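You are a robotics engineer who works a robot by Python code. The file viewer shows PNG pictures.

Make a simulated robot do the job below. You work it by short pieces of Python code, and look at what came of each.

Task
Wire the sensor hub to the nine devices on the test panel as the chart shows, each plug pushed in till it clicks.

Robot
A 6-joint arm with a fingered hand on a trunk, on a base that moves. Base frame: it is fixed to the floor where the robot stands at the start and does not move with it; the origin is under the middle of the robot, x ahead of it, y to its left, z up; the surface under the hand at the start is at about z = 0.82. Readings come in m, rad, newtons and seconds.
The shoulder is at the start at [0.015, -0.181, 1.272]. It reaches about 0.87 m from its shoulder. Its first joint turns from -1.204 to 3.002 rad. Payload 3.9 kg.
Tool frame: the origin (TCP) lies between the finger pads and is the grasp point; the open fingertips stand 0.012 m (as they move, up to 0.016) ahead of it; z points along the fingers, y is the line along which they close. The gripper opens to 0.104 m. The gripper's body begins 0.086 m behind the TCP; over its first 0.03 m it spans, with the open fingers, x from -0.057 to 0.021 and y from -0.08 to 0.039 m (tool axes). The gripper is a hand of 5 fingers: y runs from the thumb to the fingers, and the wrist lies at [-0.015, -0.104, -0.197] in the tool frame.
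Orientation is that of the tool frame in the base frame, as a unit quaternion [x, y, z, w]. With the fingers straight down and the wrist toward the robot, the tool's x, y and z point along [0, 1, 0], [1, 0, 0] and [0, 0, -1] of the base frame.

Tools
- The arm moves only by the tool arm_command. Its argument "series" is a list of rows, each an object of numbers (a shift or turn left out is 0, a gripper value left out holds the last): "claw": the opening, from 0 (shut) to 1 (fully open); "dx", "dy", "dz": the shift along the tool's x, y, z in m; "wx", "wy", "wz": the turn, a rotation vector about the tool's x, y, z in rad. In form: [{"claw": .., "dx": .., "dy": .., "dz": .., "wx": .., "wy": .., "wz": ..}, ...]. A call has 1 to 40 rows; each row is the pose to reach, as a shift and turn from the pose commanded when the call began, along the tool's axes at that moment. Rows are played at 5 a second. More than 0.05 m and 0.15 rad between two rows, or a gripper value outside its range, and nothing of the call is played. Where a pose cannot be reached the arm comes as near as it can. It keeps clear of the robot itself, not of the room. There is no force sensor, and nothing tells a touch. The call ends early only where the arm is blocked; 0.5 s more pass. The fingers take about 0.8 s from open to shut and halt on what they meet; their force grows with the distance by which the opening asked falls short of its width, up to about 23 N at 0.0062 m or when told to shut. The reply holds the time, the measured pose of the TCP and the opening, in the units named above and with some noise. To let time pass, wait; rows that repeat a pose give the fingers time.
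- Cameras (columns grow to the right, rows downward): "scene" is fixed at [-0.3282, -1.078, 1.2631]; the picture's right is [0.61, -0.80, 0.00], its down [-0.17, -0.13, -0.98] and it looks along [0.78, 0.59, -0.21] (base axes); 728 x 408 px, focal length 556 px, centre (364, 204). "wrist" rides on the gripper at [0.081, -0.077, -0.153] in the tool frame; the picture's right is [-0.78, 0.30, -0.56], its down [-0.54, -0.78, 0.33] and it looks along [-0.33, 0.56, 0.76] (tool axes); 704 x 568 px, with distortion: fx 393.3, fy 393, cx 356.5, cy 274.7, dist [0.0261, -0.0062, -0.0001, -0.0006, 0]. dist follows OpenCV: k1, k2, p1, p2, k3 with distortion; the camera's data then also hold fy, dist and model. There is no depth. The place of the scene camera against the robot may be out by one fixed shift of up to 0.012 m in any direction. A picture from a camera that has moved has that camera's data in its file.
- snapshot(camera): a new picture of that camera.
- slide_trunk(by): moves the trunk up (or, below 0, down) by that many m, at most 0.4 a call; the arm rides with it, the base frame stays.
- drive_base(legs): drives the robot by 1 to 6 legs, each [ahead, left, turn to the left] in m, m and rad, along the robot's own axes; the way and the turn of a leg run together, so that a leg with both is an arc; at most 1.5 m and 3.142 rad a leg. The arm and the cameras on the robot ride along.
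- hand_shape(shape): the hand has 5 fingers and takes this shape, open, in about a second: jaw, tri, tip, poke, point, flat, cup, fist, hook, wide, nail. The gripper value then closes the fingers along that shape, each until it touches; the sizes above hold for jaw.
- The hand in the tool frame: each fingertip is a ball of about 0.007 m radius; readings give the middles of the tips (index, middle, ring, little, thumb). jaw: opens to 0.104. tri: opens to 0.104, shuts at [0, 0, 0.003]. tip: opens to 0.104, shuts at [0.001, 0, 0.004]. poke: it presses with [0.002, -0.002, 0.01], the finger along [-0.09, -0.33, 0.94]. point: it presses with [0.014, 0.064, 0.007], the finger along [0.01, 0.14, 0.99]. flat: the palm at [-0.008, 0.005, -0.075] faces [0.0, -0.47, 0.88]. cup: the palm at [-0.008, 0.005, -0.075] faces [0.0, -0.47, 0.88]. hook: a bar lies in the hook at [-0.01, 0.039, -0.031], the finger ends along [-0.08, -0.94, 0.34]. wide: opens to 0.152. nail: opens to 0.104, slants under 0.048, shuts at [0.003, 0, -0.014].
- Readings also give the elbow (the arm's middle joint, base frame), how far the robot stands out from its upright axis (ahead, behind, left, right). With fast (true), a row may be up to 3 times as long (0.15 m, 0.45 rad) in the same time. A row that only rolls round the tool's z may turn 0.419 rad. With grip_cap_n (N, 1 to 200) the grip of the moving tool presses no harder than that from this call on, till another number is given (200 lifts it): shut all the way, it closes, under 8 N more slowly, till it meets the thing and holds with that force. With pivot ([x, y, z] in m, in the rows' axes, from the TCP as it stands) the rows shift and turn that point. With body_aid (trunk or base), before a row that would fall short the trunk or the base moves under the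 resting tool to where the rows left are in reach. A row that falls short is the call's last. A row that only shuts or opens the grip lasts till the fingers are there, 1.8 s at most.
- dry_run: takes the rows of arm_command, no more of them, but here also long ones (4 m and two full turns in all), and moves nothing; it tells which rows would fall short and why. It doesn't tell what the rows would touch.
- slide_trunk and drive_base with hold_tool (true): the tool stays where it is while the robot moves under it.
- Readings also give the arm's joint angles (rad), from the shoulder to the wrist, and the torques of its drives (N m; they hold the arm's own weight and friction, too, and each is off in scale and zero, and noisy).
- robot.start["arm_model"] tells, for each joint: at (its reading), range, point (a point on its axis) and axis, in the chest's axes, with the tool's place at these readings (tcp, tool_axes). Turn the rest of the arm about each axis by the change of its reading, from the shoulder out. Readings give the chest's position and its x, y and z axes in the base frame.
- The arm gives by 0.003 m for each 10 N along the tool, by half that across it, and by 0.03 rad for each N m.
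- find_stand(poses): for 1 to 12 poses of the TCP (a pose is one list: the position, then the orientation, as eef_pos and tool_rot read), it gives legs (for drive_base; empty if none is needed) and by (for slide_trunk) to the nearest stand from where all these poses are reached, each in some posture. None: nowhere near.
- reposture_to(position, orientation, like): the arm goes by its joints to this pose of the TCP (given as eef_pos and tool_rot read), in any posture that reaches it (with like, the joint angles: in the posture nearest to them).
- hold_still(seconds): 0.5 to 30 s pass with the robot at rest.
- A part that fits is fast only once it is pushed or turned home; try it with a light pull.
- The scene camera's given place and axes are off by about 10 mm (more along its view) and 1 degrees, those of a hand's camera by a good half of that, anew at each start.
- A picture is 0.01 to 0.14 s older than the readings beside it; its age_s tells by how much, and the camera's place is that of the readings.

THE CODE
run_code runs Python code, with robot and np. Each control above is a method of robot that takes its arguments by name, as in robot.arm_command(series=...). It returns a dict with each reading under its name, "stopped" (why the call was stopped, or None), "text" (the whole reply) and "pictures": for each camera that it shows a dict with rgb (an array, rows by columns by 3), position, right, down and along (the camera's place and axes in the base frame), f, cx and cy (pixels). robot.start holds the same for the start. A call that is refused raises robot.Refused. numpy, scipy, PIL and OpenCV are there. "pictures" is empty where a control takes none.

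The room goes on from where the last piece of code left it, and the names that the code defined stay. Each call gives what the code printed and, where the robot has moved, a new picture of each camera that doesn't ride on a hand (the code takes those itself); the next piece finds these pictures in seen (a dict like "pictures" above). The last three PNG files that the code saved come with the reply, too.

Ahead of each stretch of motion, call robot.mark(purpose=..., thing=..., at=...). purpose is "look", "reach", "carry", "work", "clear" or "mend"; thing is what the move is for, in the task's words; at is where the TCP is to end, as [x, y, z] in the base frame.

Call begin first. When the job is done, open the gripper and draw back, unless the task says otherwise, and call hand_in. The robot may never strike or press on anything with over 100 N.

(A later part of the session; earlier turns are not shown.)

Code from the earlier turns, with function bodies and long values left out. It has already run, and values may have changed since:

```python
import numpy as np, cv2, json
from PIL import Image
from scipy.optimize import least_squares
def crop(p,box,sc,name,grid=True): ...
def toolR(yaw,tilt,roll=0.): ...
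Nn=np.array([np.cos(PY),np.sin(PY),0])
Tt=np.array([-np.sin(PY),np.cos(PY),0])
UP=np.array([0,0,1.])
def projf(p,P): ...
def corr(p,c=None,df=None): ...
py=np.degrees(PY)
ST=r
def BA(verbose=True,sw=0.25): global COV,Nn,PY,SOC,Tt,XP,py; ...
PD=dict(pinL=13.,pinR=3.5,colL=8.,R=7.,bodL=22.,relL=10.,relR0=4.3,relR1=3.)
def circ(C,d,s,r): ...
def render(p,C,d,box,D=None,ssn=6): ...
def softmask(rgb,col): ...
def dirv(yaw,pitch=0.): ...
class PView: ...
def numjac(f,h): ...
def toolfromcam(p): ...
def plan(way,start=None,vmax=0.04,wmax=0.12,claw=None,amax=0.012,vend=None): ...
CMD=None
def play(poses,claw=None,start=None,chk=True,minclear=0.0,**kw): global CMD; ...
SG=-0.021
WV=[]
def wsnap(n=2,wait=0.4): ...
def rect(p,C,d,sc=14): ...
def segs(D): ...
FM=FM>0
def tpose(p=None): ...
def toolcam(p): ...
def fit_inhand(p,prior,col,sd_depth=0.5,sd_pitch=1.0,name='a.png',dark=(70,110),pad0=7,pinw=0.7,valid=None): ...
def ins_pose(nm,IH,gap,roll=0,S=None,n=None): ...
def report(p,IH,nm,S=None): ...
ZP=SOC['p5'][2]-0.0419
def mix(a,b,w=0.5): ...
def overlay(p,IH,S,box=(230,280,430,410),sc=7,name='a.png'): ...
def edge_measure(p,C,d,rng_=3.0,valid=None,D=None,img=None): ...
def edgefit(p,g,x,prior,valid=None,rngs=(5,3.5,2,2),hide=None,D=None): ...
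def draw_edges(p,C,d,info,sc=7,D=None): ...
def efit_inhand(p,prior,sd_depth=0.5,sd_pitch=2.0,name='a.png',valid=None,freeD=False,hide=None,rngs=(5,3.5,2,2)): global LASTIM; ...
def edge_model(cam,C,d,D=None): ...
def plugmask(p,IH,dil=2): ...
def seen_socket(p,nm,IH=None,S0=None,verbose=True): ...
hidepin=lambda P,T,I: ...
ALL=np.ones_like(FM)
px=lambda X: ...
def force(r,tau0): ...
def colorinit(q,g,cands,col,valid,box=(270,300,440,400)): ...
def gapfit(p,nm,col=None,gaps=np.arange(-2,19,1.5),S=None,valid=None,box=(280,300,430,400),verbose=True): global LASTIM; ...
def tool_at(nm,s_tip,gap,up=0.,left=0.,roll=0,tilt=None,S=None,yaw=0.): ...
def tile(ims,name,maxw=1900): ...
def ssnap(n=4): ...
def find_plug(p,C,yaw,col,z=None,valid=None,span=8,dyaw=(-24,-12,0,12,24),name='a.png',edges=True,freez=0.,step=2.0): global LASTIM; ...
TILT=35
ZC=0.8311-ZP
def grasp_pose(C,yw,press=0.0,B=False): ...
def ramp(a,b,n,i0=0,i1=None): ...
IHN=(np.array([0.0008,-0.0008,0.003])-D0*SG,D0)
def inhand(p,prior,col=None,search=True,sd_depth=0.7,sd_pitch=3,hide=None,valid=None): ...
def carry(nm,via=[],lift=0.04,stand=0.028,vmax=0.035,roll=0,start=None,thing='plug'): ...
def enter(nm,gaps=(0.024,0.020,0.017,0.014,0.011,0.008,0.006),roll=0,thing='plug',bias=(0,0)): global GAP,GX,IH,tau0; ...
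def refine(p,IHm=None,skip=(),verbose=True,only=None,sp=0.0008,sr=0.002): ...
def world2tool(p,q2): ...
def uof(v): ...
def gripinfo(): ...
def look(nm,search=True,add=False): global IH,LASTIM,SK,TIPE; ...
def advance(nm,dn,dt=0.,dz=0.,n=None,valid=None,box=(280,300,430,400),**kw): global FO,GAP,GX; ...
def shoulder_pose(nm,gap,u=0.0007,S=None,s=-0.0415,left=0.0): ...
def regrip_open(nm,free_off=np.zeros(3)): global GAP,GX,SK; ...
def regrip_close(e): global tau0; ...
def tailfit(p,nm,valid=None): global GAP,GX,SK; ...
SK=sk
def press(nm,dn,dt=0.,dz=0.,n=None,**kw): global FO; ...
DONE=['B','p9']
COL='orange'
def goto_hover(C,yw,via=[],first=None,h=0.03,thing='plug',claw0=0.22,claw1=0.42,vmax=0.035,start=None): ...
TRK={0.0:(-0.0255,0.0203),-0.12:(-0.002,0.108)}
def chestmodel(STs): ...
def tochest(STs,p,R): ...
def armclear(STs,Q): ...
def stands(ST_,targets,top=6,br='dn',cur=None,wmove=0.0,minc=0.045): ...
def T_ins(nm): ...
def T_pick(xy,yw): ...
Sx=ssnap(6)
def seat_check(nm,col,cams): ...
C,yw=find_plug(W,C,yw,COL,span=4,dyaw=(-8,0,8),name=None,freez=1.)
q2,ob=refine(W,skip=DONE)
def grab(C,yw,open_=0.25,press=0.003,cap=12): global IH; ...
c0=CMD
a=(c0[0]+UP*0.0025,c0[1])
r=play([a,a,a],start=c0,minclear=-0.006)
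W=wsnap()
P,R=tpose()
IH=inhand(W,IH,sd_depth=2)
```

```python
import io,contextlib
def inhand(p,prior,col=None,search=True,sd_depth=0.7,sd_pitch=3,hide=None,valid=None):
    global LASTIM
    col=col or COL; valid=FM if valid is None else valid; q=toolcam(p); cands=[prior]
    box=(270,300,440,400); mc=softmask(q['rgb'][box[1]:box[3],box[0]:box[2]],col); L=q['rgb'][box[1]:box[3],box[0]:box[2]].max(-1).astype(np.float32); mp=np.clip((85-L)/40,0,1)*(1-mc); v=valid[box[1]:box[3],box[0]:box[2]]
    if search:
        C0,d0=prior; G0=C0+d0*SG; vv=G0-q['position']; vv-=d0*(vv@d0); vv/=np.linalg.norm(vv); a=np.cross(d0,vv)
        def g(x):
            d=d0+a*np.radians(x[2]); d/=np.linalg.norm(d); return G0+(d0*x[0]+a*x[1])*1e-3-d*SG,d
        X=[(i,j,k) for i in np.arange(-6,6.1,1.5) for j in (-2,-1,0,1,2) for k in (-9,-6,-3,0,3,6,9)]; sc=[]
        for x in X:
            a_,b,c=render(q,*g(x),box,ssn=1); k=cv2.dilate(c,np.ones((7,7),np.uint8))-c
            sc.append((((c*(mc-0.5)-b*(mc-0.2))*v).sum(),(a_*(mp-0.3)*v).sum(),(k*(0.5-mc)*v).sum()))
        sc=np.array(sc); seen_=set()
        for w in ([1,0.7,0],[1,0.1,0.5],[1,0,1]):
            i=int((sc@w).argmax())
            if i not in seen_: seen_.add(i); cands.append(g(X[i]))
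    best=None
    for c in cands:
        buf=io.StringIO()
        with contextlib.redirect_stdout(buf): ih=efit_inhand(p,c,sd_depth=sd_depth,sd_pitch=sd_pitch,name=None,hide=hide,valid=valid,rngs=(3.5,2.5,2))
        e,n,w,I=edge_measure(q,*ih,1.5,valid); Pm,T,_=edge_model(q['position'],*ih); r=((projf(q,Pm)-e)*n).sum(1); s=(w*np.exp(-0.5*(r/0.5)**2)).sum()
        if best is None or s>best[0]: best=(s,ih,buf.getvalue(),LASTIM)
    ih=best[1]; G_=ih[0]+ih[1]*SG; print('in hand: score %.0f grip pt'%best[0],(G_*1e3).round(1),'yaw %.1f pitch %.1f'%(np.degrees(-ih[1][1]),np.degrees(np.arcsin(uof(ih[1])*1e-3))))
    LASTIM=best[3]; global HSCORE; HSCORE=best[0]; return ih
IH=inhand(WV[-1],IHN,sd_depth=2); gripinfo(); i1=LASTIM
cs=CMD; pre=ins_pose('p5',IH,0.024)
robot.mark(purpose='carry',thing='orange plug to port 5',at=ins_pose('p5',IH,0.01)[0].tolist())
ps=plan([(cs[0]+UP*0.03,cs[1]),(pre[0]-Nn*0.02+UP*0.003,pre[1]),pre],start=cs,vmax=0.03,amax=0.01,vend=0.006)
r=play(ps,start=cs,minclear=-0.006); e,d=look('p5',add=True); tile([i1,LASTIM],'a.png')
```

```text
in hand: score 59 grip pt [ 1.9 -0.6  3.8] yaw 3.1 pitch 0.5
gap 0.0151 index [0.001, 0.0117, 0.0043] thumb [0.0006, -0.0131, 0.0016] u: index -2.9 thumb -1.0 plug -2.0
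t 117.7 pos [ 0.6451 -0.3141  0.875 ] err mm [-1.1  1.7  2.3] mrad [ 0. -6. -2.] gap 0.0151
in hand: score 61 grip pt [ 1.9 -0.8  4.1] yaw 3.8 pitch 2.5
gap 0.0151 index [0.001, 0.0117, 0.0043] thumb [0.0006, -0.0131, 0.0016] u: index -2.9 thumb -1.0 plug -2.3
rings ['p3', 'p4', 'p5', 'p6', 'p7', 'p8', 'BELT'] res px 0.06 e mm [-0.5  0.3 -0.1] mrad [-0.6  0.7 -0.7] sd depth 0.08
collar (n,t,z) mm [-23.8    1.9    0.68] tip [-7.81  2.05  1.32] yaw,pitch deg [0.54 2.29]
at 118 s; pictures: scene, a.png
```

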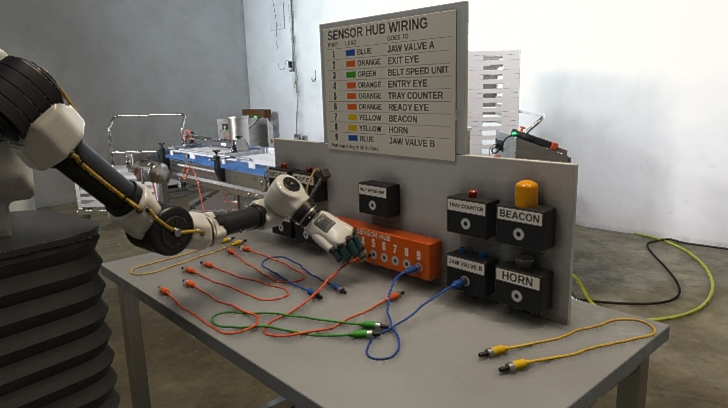

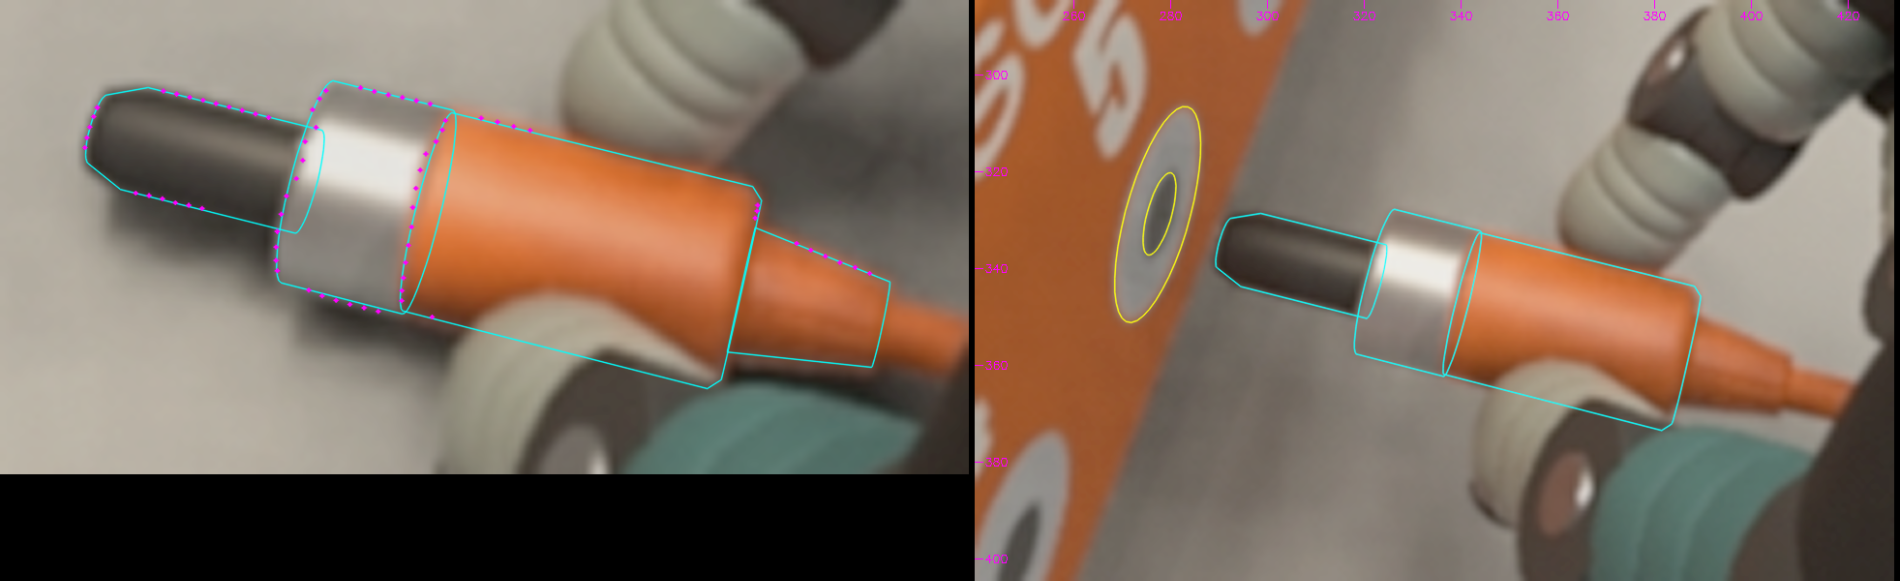

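```python
import inspect
names=['look','enter','advance','gapfit','tailfit','shoulder_pose','regrip_open','regrip_close','press','force','seat_check','grab','goto_hover','grasp_pose','inhand','gripinfo','ins_pose','carry','play','plan','stands','T_ins','T_pick','mkST','find_plug','refine','seen_socket']
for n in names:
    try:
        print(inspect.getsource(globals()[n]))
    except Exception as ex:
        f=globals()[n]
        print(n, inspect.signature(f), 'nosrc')
```

```text
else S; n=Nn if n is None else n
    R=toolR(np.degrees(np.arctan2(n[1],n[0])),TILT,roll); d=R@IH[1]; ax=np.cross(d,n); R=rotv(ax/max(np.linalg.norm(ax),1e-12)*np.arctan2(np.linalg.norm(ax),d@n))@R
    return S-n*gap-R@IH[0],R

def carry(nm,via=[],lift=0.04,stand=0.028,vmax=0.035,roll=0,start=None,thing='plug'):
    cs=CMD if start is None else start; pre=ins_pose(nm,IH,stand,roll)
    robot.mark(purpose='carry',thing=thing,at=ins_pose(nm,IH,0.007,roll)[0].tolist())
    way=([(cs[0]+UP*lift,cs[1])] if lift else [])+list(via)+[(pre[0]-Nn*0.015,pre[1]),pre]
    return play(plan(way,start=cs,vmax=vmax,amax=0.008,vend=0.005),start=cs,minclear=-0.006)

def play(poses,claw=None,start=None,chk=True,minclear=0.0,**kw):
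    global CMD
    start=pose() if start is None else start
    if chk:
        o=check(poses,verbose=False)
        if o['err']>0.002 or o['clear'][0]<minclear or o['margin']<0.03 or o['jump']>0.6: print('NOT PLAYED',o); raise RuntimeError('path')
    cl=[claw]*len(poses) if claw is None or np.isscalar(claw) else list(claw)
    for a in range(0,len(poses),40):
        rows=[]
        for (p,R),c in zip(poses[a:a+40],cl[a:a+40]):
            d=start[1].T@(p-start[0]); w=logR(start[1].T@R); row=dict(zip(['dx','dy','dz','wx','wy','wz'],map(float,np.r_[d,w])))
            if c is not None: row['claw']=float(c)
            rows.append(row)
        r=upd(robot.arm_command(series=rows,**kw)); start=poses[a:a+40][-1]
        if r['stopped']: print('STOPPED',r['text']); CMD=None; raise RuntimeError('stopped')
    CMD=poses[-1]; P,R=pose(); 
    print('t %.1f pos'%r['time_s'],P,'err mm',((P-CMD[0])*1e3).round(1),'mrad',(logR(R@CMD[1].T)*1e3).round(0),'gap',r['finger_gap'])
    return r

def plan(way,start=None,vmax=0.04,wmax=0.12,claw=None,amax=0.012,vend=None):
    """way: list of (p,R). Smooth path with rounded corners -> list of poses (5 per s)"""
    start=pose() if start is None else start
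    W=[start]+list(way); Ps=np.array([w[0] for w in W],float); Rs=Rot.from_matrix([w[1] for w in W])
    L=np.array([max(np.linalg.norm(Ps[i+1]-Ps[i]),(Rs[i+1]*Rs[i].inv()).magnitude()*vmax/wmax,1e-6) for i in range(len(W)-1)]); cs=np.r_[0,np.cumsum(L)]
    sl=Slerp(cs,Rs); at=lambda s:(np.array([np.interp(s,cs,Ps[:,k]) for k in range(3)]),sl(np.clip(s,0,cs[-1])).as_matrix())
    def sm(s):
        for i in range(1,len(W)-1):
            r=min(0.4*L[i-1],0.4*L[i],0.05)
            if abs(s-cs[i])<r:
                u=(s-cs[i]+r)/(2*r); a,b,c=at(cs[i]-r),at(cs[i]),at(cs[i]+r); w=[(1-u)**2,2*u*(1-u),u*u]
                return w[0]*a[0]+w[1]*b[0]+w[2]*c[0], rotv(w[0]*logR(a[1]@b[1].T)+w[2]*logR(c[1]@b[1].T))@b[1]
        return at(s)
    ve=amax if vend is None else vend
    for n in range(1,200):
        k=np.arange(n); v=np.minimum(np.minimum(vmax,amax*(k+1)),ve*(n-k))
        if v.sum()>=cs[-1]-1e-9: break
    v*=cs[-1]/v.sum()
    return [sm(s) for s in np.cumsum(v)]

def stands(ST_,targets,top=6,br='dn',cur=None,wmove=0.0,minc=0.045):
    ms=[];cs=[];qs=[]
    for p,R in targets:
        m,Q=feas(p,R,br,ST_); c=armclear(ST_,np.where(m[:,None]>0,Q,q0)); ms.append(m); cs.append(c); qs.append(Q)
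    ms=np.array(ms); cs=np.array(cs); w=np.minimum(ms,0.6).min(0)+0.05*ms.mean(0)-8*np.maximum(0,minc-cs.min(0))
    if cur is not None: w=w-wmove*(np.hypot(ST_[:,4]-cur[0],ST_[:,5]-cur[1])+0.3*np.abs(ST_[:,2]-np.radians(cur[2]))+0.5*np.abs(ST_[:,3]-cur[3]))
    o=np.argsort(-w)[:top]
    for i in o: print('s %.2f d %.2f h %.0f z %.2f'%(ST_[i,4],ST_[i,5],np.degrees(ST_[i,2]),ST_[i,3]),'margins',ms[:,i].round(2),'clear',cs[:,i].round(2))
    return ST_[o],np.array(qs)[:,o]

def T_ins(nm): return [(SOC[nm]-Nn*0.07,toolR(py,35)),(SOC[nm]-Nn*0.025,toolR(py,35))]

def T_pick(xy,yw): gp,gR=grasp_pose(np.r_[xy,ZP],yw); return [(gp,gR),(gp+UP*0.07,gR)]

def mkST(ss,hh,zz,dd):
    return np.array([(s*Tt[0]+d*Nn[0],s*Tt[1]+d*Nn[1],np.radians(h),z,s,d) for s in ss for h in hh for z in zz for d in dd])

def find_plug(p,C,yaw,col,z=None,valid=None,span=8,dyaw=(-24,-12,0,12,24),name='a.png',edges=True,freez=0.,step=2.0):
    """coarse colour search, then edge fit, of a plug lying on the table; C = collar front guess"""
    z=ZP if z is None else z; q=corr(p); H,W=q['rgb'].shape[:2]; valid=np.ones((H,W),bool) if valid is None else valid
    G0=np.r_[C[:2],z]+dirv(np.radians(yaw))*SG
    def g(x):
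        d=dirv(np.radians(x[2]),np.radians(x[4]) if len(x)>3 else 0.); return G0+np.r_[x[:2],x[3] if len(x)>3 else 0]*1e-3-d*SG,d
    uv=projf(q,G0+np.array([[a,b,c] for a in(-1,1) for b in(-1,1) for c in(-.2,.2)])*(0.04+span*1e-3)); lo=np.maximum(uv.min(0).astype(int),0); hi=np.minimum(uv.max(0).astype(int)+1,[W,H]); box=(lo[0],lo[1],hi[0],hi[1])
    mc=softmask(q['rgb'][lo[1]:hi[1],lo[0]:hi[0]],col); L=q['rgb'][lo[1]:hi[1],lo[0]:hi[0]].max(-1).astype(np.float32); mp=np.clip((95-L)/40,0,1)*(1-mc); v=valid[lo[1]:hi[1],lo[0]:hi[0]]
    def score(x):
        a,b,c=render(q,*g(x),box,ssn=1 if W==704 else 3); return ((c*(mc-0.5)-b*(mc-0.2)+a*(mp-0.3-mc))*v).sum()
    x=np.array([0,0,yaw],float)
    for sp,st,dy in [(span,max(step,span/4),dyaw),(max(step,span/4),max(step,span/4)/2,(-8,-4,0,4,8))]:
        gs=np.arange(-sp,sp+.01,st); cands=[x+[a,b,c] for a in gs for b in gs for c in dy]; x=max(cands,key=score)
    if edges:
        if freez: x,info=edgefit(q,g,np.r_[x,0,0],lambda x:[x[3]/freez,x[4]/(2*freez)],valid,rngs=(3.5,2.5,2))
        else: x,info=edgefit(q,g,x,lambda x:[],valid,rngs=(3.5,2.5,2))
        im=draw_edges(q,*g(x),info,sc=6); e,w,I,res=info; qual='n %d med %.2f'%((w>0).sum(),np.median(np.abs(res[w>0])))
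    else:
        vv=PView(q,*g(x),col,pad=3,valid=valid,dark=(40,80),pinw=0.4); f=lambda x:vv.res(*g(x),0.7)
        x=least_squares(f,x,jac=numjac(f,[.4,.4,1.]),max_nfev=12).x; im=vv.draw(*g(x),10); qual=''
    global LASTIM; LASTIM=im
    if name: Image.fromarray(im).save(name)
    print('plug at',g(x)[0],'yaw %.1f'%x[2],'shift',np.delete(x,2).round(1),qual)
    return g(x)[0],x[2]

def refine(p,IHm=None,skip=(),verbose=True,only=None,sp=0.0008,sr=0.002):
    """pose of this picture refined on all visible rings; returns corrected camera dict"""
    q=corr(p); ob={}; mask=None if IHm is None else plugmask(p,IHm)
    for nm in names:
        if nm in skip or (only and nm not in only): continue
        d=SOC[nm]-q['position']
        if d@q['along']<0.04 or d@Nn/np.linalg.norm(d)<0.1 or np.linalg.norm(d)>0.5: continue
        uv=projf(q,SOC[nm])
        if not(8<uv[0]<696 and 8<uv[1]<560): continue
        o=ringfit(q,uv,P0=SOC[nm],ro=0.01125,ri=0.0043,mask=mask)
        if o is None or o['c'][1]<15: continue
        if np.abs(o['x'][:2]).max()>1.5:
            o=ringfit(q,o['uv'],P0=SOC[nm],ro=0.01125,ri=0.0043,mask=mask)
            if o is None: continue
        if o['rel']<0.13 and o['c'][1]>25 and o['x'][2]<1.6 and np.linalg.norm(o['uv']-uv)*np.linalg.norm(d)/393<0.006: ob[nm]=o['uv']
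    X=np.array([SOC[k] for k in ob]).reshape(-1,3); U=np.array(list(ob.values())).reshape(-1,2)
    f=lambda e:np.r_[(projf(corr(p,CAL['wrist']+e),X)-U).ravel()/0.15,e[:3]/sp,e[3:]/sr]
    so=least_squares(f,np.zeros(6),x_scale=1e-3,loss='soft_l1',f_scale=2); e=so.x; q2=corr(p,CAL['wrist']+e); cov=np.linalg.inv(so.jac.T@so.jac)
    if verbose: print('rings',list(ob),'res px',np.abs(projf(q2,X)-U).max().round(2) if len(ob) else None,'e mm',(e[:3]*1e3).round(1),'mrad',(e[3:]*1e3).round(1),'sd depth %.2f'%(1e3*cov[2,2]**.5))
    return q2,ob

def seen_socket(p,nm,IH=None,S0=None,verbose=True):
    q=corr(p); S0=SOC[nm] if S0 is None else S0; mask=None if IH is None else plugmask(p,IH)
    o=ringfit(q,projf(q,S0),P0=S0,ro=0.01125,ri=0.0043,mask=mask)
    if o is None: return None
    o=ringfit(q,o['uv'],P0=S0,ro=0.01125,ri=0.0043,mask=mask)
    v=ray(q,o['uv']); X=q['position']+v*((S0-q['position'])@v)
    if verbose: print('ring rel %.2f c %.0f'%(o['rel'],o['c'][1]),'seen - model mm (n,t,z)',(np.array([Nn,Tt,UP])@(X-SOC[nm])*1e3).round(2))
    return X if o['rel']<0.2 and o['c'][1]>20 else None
at 118 s; pictures: none, as the robot has not moved
```

```python
e,d=look('p5'); im1=LASTIM
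g=enter('p5',gaps=(0.0205,0.018,0.016,0.014,0.012,0.0105),thing='orange plug into port 5'); im2=LASTIM
tile([im1,im2],'a.png'); Image.fromarray(WV[-1]['rgb']).save('b.png')
```

```text
in hand: score 62 grip pt [ 1.9 -0.7  4.2] yaw 3.9 pitch 2.7
gap 0.0151 index [0.001, 0.0117, 0.0043] thumb [0.0006, -0.0131, 0.0016] u: index -2.9 thumb -1.0 plug -2.4
Traceback (most recent call last):
  File "code92", line 1, in <module>
    e,d=look('p5'); im1=LASTIM
        ~~~~^^^^^^
  File "code65", line 5, in look
    q2,ob=refine(W,IH,skip=DONE)
          ~~~~~~^^^^^^^^^^^^^^^^
  File "code60", line 8, in refine
    d=SOC[nm]-q['position']
      ~~~^^^^
KeyError: 'look'
at 118 s; pictures: none, as the robot has not moved
```

```python
names=list(SOC.keys()); print(names)
e,d=look('p5'); im1=LASTIM
g=enter('p5',gaps=(0.0205,0.018,0.016,0.014,0.012,0.0105),thing='orange plug into port 5'); im2=LASTIM
tile([im1,im2],'a.png'); Image.fromarray(WV[-1]['rgb']).save('b.png')
```

```text
['p1', 'p2', 'p3', 'p4', 'p5', 'p6', 'p7', 'p8', 'p9', 'ENTRY', 'A', 'B', 'HORN', 'EXIT', 'READY', 'BELT', 'TRAY', 'BEACON']
in hand: score 62 grip pt [ 1.9 -0.7  4.2] yaw 3.9 pitch 2.7
gap 0.0151 index [0.001, 0.0117, 0.0043] thumb [0.0006, -0.0131, 0.0016] u: index -2.9 thumb -1.0 plug -2.4
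rings ['p3', 'p4', 'p5', 'p6', 'p7', 'p8', 'BELT'] res px 0.07 e mm [-0.5  0.3 -0.1] mrad [-0.6  0.7 -0.8] sd depth 0.08
collar (n,t,z) mm [-23.78   1.87   0.61] tip [-7.8   2.05  1.31] yaw,pitch deg [0.66 2.48]
t 119.2 pos [ 0.6553 -0.3196  0.8743] err mm [-3.8 -1.   1. ] mrad [5. 2. 3.] gap 0.0151
force [ 2.5 -0.7  0.4] [0.0012, 0.0118, 0.0022] [0.0006, -0.0142, 0.0011] pose err [-1.  -0.4 -0.7]
gap: model 12.0 by ring 12.3 side 0.9 yaw(left+) 0.6 away -3.1 grip pt [ 0.8 -0.6  5.1]
at 119 s; pictures: scene, a.png, b.png
```

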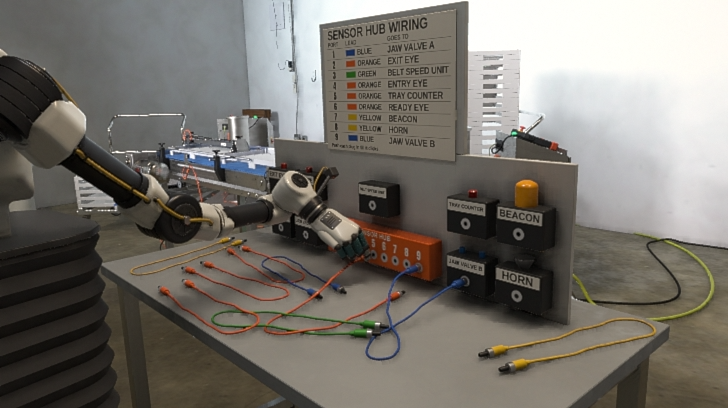

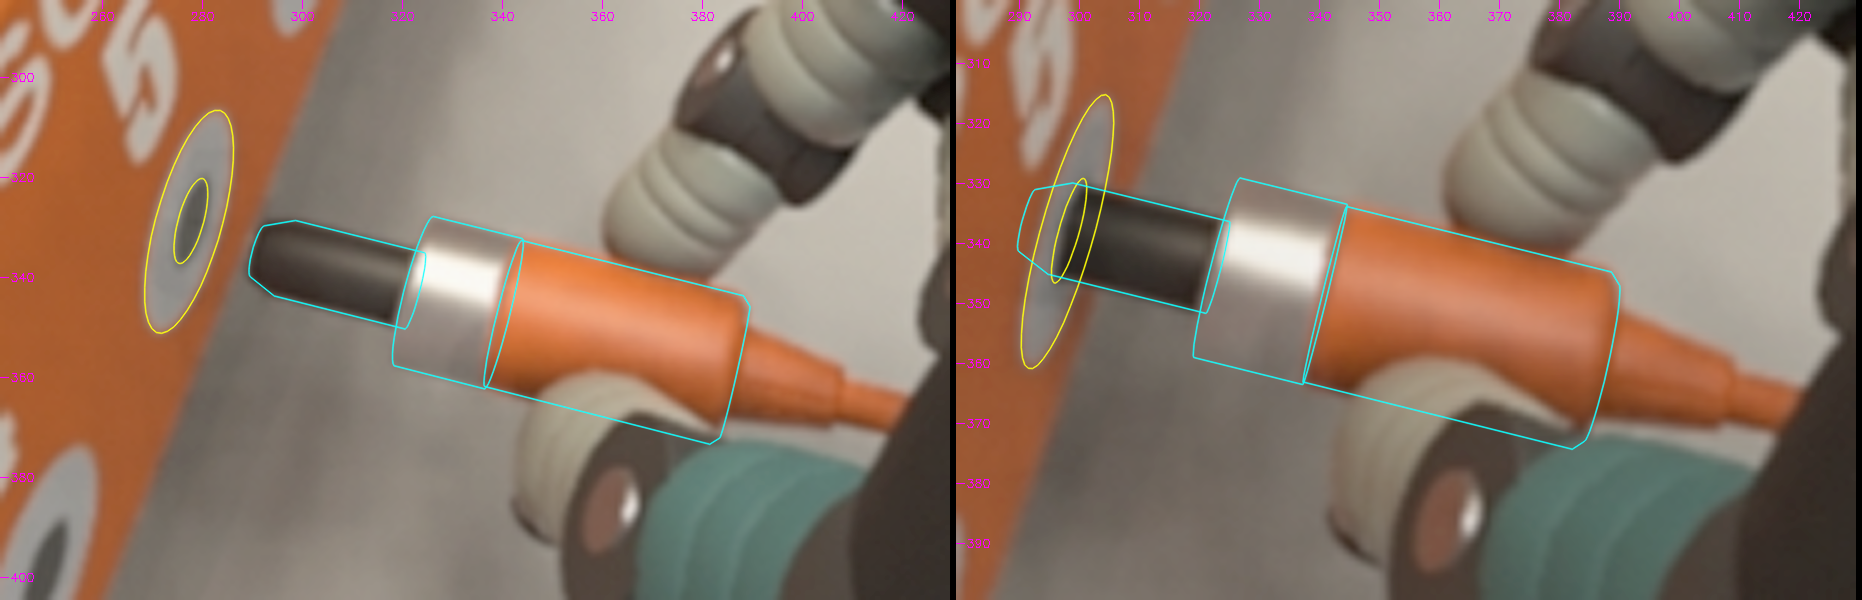

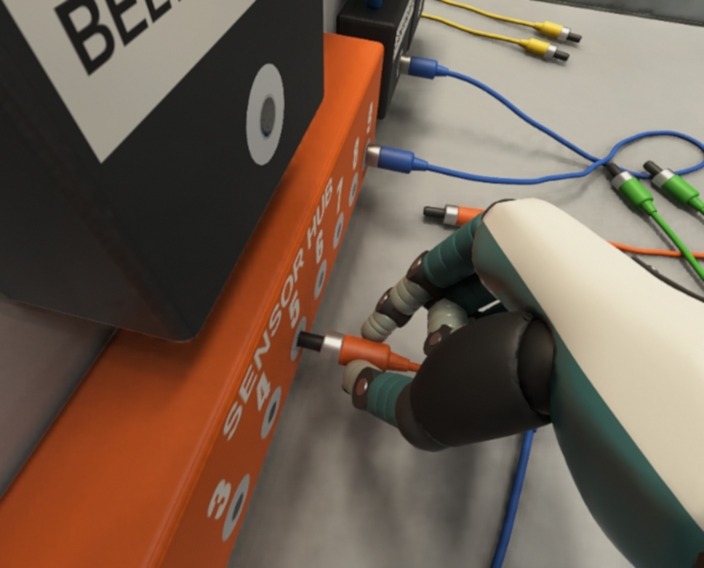

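```python
off,tail,axis=tailfit(WV[-1],'p5'); print(SK, tpose()[0], CMD[0])
ih=inhand(WV[-1],IH,search=False,sd_depth=1.5,sd_pitch=4)
```

```text
gap 12.3 (ring 12.3) tail off axis left -1.5 up -2.3 | in tool: tail u -5.2 y 0.8, axis u -3.0 y -0.6
[ 0.6944 -0.324   0.8704] [ 0.6581 -0.3188  0.8727] [ 0.6591 -0.3186  0.8733]
in hand: score 50 grip pt [ 0.6 -0.6  5.1] yaw 4.6 pitch 3.5
at 119 s; pictures: none, as the robot has not moved
```

```python
g=advance('p5',0.004,dt=0.001,dz=0.0012); im1=LASTIM
off,tail,axis=tailfit(WV[-1],'p5'); tile([im1],'a.png')
```

```text
t 120.2 pos [ 0.6611 -0.3179  0.8759] err mm [-2.1  0.5  1.4] mrad [1. 4. 2.] gap 0.0125
force [ 0.2  0.7 -0.8] [0.003, 0.0063, 0.0019] [0.003, -0.0083, 0.0012] pose err [-0.5 -0.2 -0.7]
gap: model 14.3 by ring 13.6 side 1.7 yaw(left+) -3.3 away 0.1 grip pt [-5.4 -3.7  2.4]
gap 13.6 (ring 13.6) tail off axis left 4.8 up -1.8 | in tool: tail u -6.0 y -3.6, axis u -4.3 y 1.3
at 120 s; pictures: scene, a.png
```

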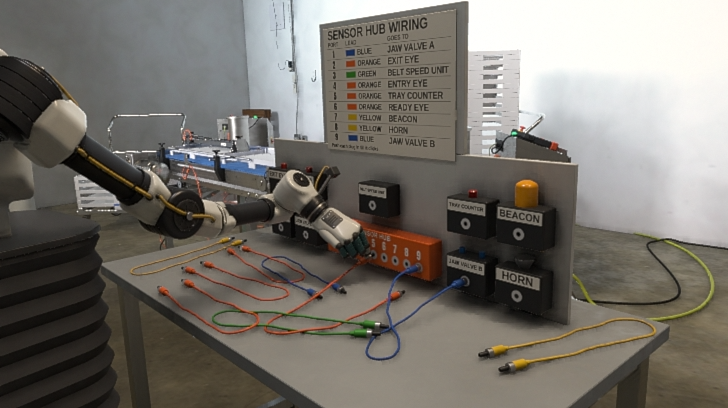

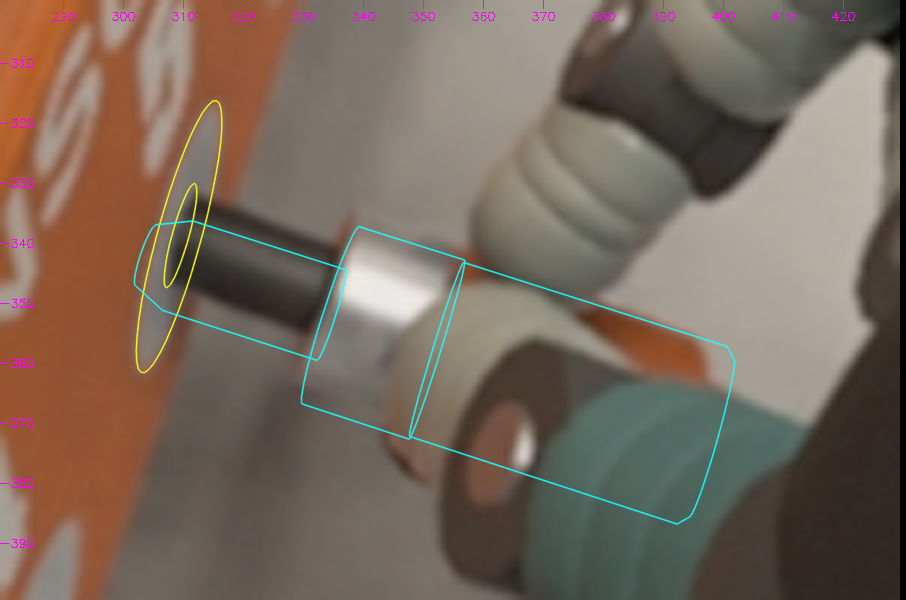

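```python
W=wsnap(); S=ssnap(6)
a=crop(W,(250,270,470,440),5,None); b=crop(S,(330,225,410,285),12,None)
tile([a,b],'a.png'); print(ST['fingertips'], ST['time_s'])
```

```text
[[0.003, 0.0063, 0.0019], [-0.0085, -0.0014, -0.0578], [-0.0251, -0.0041, -0.0644], [-0.037, -0.0049, -0.0708], [0.003, -0.0083, 0.0012]] 120.2
at 120 s; pictures: a.png
```

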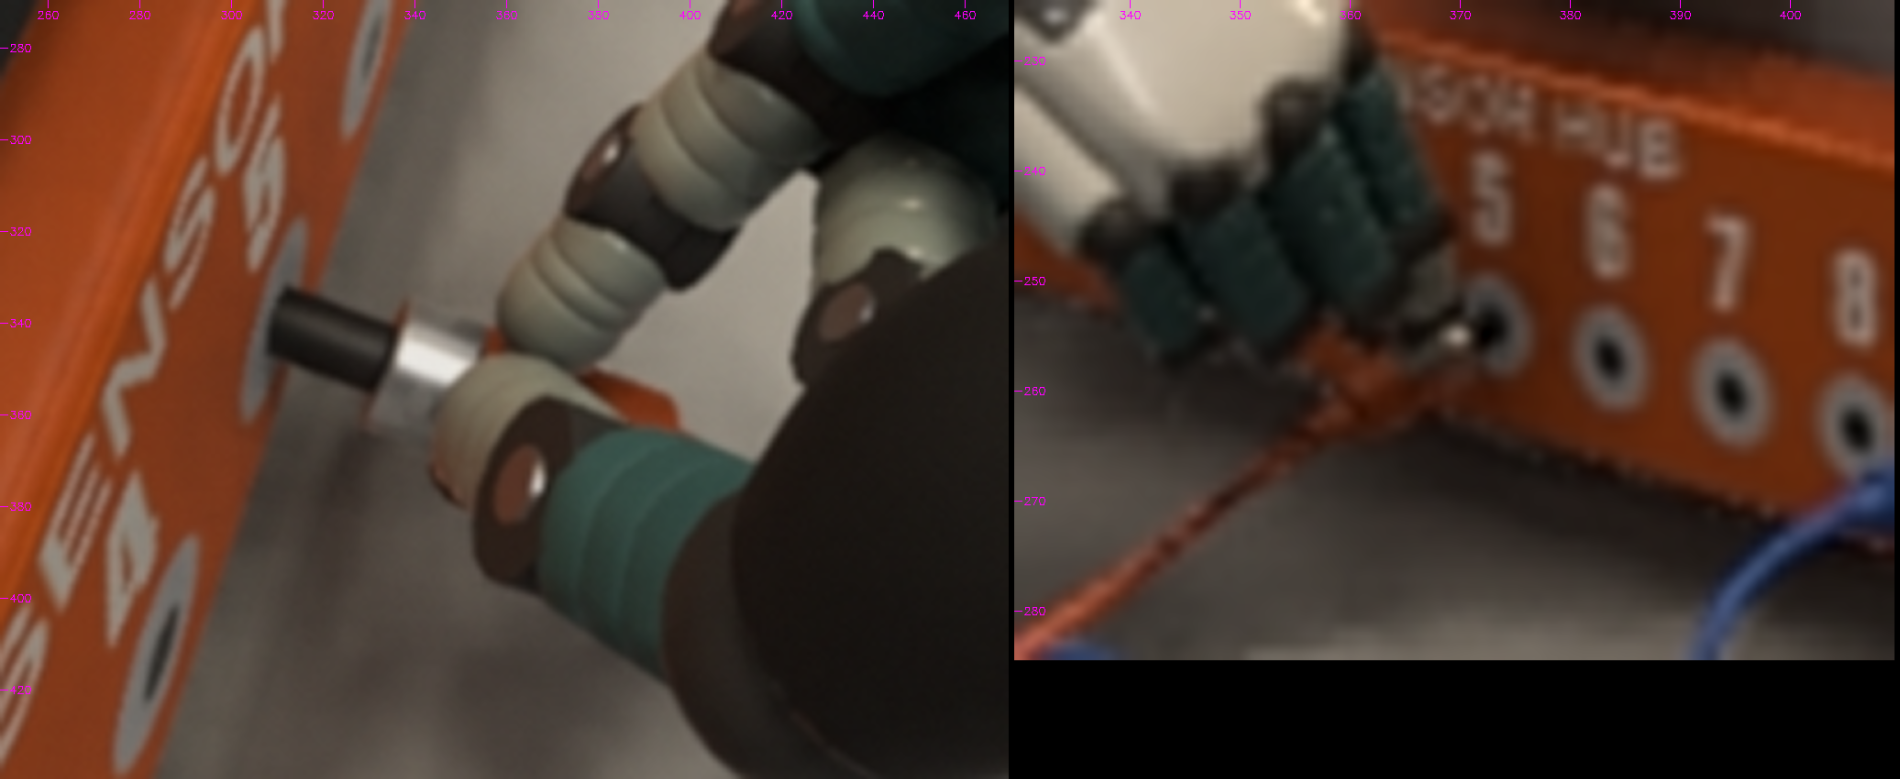

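```python
valid=np.ones((568,704),np.uint8)
cv2.fillPoly(valid,[np.array([(356,335),(362,318),(400,280),(470,280),(470,440),(380,420),(342,375),(345,360),(356,346)])],0)
cv2.fillPoly(valid,[np.array([(379,349),(386,338),(420,340),(420,362),(398,361),(384,358)])],1)
valid=valid>0
q2,ob=refine(W,None,skip=DONE+['p5'])
S0=SOC['p5']
def g(x):
    d=dirv(np.radians(py+x[1]),np.radians(x[2])); return S0+Nn*0.001+Tt*x[3]*1e-3+UP*x[4]*1e-3-d*(x[0]+1)*1e-3,d
qs=corr(S); ims=[]
for p0 in (5,12,20):
    x,info=edgefit(q2,g,np.array([13,0,p0,0,0.]),lambda x:[x[3]/0.3,x[4]/0.4],valid,rngs=(3.5,2.5,2),hide=lambda P_,T,I:(I//2!=4)&((P_-S0)@Nn<-0.004))
    print(x.round(1),np.median(np.abs(info[3][info[1]>0])))
im1=draw_edges(q2,*g(x),info,sc=6)
def drawplug(q,C,d,box,sc,im=None):
    im=crop(q,box,sc,None) if im is None else im; px=lambda X:np.round((projf(q,X)-box[:2]+.5)*sc*4).astype(np.int32)
    for gg in segs(PD)[:4]:
        cv2.polylines(im,[cv2.convexHull(px(np.concatenate([circ(C,d,a,r) for a,r in gg[1]])))],True,(0,255,255),1,cv2.LINE_AA,2)
    return im
im2=drawplug(qs,*g(x),(345,240,385,275),20)
tile([im1,im2],'a.png')
```

```text
rings ['p3', 'p4', 'p6', 'p7', 'p8', 'BELT'] res px 0.22 e mm [-0.5 -0.2  0. ] mrad [-0.  -0.4  0.9] sd depth 0.08
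[12.4 -0.2 14.7  0.1 -0. ] 0.1169931173188784
[12.4 -0.1 14.7  0.1 -0. ] 0.12384214092846851
[12.4 -0.1 14.7  0.1 -0. ] 0.12367787563560673
at 120 s; pictures: a.png
```

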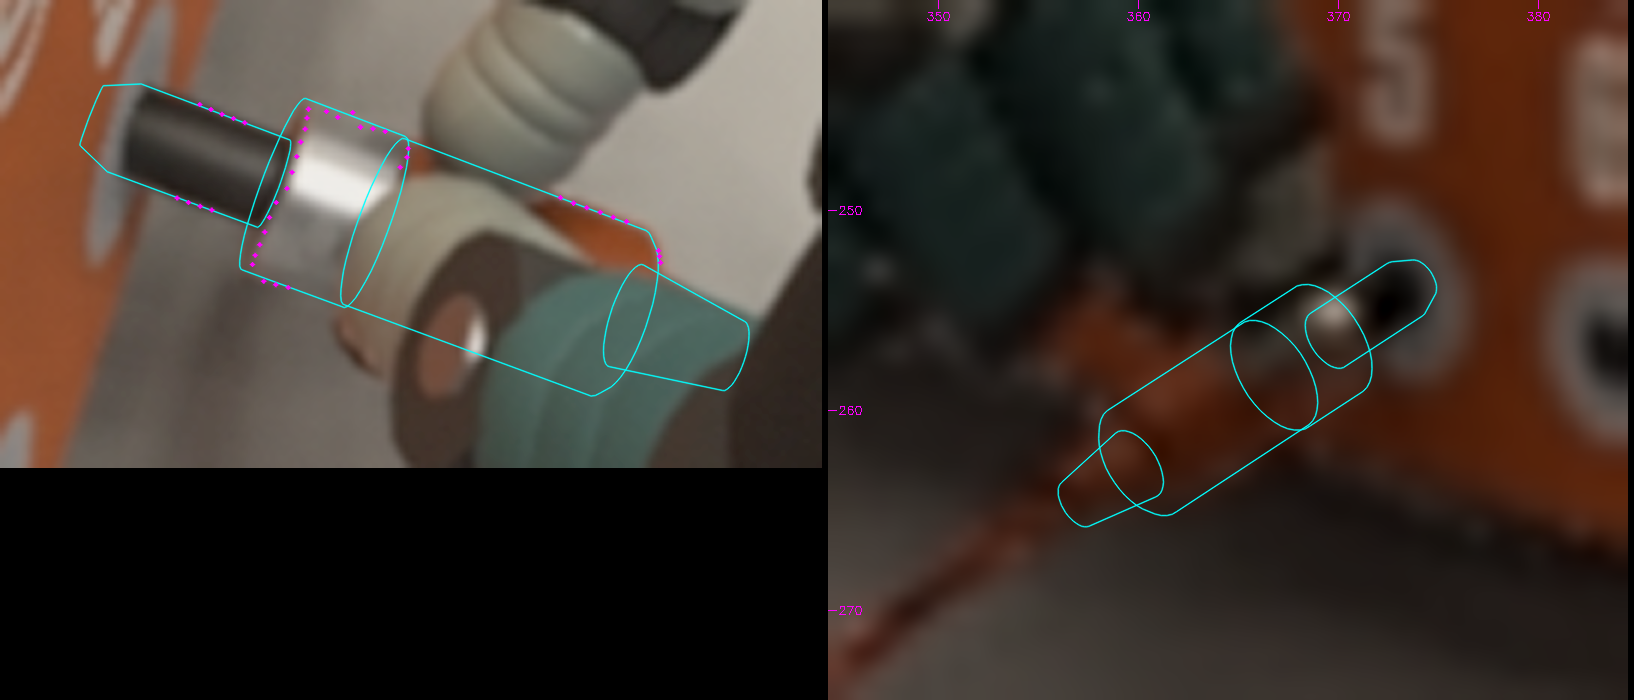

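```python
Cw,dw=g(x)
Rw,tw=world2tool(W,q2); P,R=toolfromcam(W); T=lambda X:P+R@(Rw@X+tw)
Gc=T(Cw+dw*(-0.023)); SK=T(SOC['p5'])
MID=np.array([0.0008,-0.0007,0.003]); R1=toolR(py,TILT)
tg=(Gc-R1@MID+UP*0.001,R1); print(tg[0],P,(np.array([Nn,Tt,UP])@(tg[0]-P)*1e3).round(1))
robot.mark(purpose='mend',thing='orange plug hanging in port 5',at=tg[0].tolist())
st=tpose(); ps=[st,st]+plan([tg],start=st,vmax=0.008,amax=0.005,vend=0.004)
r=play(ps,start=st,claw=0.23,minclear=0.0); W=wsnap(wait=0.25)
q2,ob=refine(W,None,skip=DONE+['p5'])
for p0 in (5,15):
    x,info=edgefit(q2,g,np.array([12.4,0,p0,0,0.]),lambda x:[x[3]/0.3,x[4]/0.4],FM,rngs=(3.5,2.5,2),hide=lambda P_,T,I:(I//2!=4)&((P_-S0)@Nn<-0.004))
    print(x.round(1),np.median(np.abs(info[3][info[1]>0])))
im1=draw_edges(q2,*g(x),info,sc=6); tile([im1,crop(W,(250,270,470,440),4,None)],'a.png'); print(r['fingertips'])
```

```text
[ 0.6575 -0.3181  0.8643] [ 0.6626 -0.3185  0.8738] [-5.1 -0.5 -9.5]
t 122.5 pos [ 0.6566 -0.3192  0.8664] err mm [-0.9 -1.1  2.1] mrad [-1.  1. -1.] gap 0.0246
rings ['p3', 'p4', 'p6', 'p7', 'p8'] res px 0.12 e mm [-0.3 -0.1 -1.3] mrad [0.4 0.6 1.5] sd depth 0.12
[12.9  1.4  9.6  0.1 -0.1] 0.23437828660068072
[12.5  0.9 14.7 -0.2  0.1] 0.2103278437947327
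[[0.0001, 0.0194, 0.0045], [-0.0085, -0.0033, -0.0485], [-0.025, -0.0054, -0.0578], [-0.0355, -0.0082, -0.062], [0.0002, -0.0194, 0.0038]]
at 123 s; pictures: scene, a.png
```

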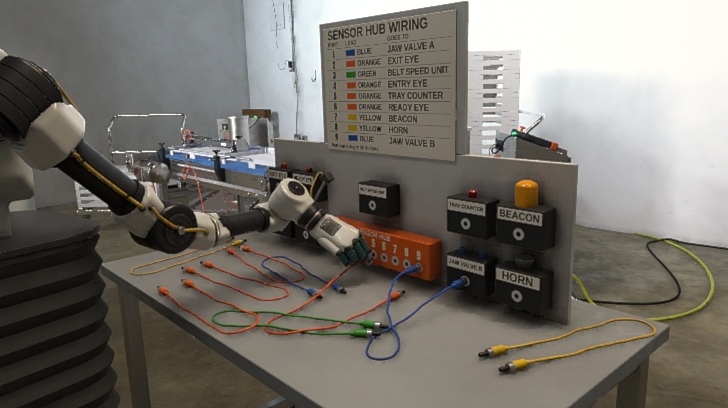

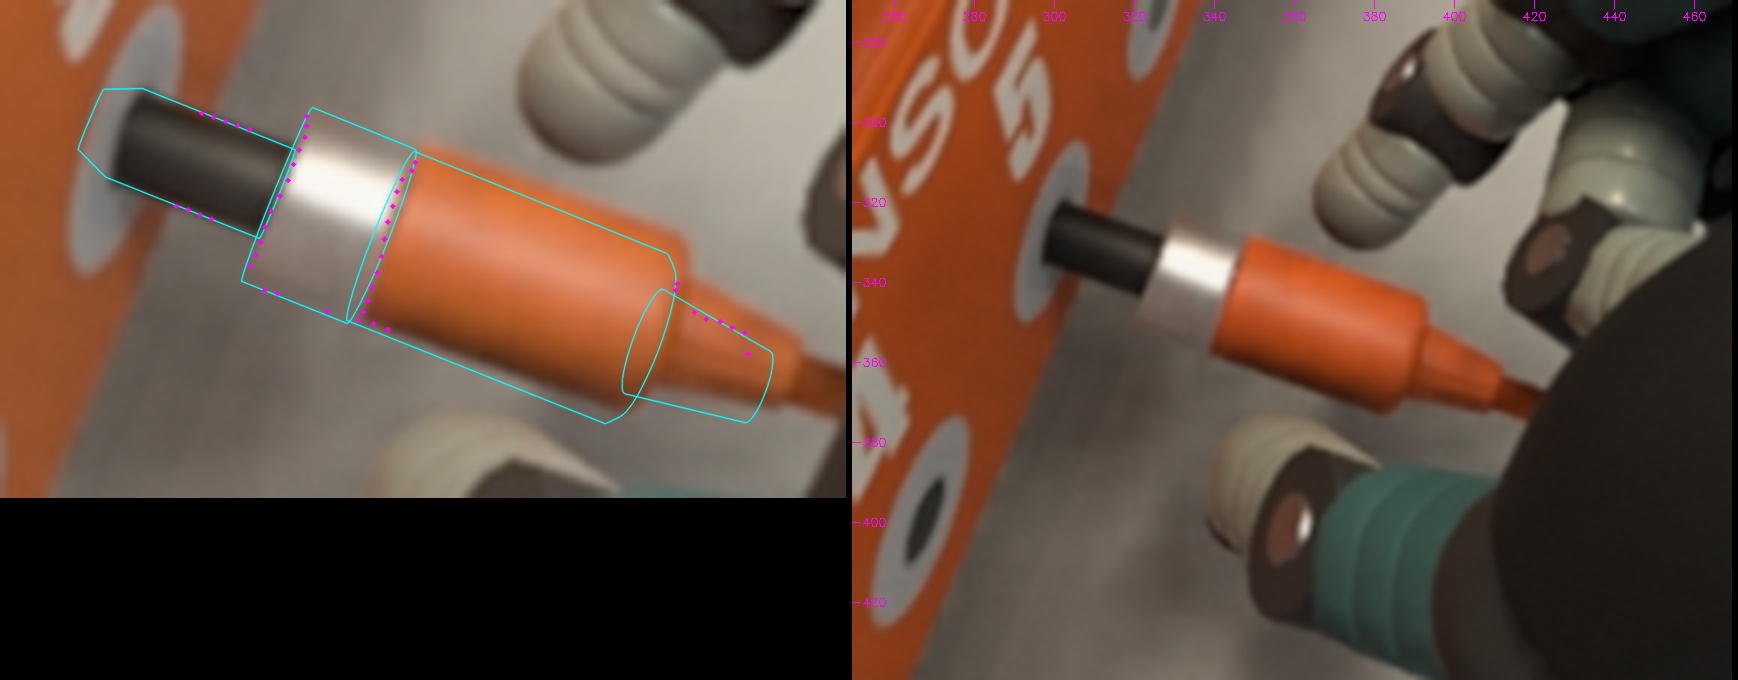

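```python
def escore(q,C,d,valid):
    e,n,w,I=edge_measure(q,C,d,1.5,valid); Pm,T_,_=edge_model(q['position'],C,d); r=((projf(q,Pm)-e)*n).sum(1); return (w*np.exp(-0.5*(r/0.5)**2)).sum()
def hangfit(p,nm,gaps=(12.4,),pitches=(-4,0,4,8,12,16),yaws=(-4,0,4),valid=None,ih=None,verbose=True):
    """plug with its pin in the socket, free yaw and pitch; results in the frame of tpose(p)"""
    global SK,GAP,LASTIM,HC,HD
    valid=FM if valid is None else valid; q2,ob=refine(p,ih,skip=DONE+[nm],verbose=False); S0=SOC[nm]
    def g(x):
        d=dirv(np.radians(py+x[1]),np.radians(x[2])); return S0+Nn*0.002+Tt*x[3]*1e-3+UP*x[4]*1e-3-d*(x[0]+2)*1e-3,d
    cand=sorted([(-escore(q2,*g([a,b,c,0,0]),valid),a,b,c) for a in gaps for b in yaws for c in pitches])[:8]; out=[]
    for s,a,b,c in cand:
        x,info=edgefit(q2,g,np.array([a,b,c,0,0.]),lambda x:[x[3]/0.3,x[4]/0.4],valid,rngs=(4.5,3.5,2.5,2),hide=lambda P_,T,I:(I//2!=4)&((P_-S0)@Nn<-0.004))
        out.append((escore(q2,*g(x),valid),x,info))
    s,x,info=max(out,key=lambda o:o[0]); LASTIM=draw_edges(q2,*g(x),info,sc=6)
    Rw,tw=world2tool(p,q2); P,R=toolfromcam(p); T=lambda X:P+R@(Rw@X+tw); C,d=g(x); SK=T(S0); HC=T(C); HD=R@Rw@d; GAP=x[0]
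    if verbose: print('score %.0f gap %.1f yaw %.1f pitch %.1f off'%(s,x[0],x[1],x[2]),x[3:].round(1),'others',[(round(o[0]),round(o[1][2],1)) for o in out[:5]],'rings',len(ob))
    return x
x=hangfit(W,'p5',valid=ALL); tile([LASTIM],'a.png')
P,R=tpose(); G_=R.T@(HC-HD*0.023-P); print(G_*1e3,uof(G_))
```

```text
score 82 gap 13.0 yaw 0.6 pitch 8.4 off [0.1 0. ] others [(82, np.float64(8.4)), (82, np.float64(8.4)), (81, np.float64(8.4)), (82, np.float64(8.4)), (82, np.float64(8.4))] rings 5
[ 0.7021 -0.8361 -0.2785] 0.6308082266678988
at 123 s; pictures: a.png
```

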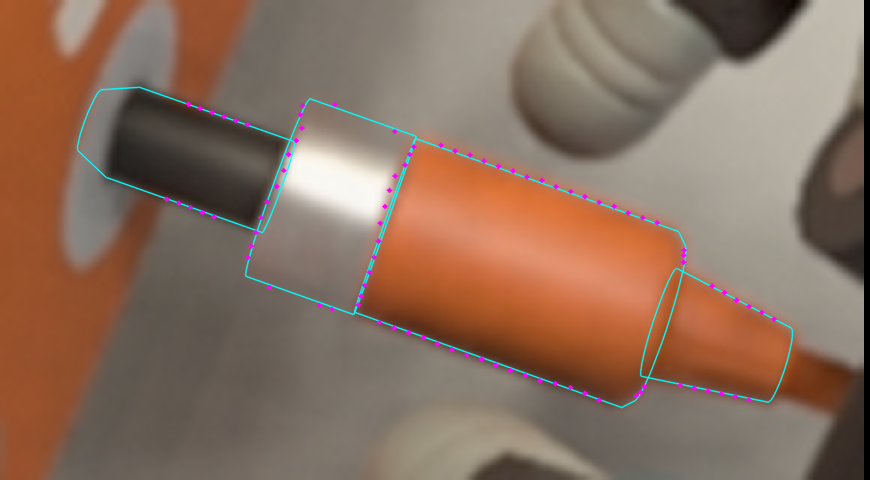

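```python
st=tpose(); a=(st[0]+UP*0.002+Tt*0.0005,st[1]); b=(a[0]+UP*0.0048-Nn*0.0002-Tt*0.0002,a[1])
cl=[0.19,0.155,0.12,0.095,0.075,0.075,0.075,0.075]
ps=[a]*5+[(a[0]+(b[0]-a[0])*k,a[1]) for k in (0.35,0.75,1)]
r=play(ps,start=st,claw=cl,minclear=0.0,grip_cap_n=8); tau0=r['joint torques']; W=wsnap(wait=0.25)
def status(nm,W=None,valid=None,**kw):
    W=WV[-1] if W is None else W; x=hangfit(W,nm,valid=valid,**kw); P,R=tpose(W); f=np.array(ST['fingertips']); m=(f[0]+f[4])/2
    s=(P+R@m-HC)@HD; Gp=R.T@(HC+HD*s-P); Ax=R.T@(SK+Nn*((P+R@m-SK)@Nn)-P)
    print('tips s %.1f | u: index %.1f thumb %.1f plug %.1f axis %.1f | y: mid %.1f plug %.1f axis %.1f | width %.1f'%(s*1e3,uof(f[0]),uof(f[4]),uof(Gp),uof(Ax),m[1]*1e3,Gp[1]*1e3,Ax[1]*1e3,(f[0]-f[4])[1]*1e3-14))
    return x
x=status('p5',gaps=(11.5,13)); tile([LASTIM],'a.png')
```

```text
t 125.4 pos [ 0.6565 -0.3183  0.8716] err mm [-1.7  0.9  1.5] mrad [ 0.  1. -2.] gap 0.0061
score 6 gap 13.0 yaw 0.0 pitch 8.0 off [0. 0.] others [(0, np.float64(19.3)), (6, np.float64(8.0)), (5, np.float64(8.6)), (5, np.float64(6.8)), (0, np.float64(33.7))] rings 6
tips s -20.4 | u: index -3.0 thumb -2.6 plug -4.7 axis 0.2 | y: mid -0.6 plug -0.7 axis -0.7 | width 9.7
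at 126 s; pictures: scene, a.png
```

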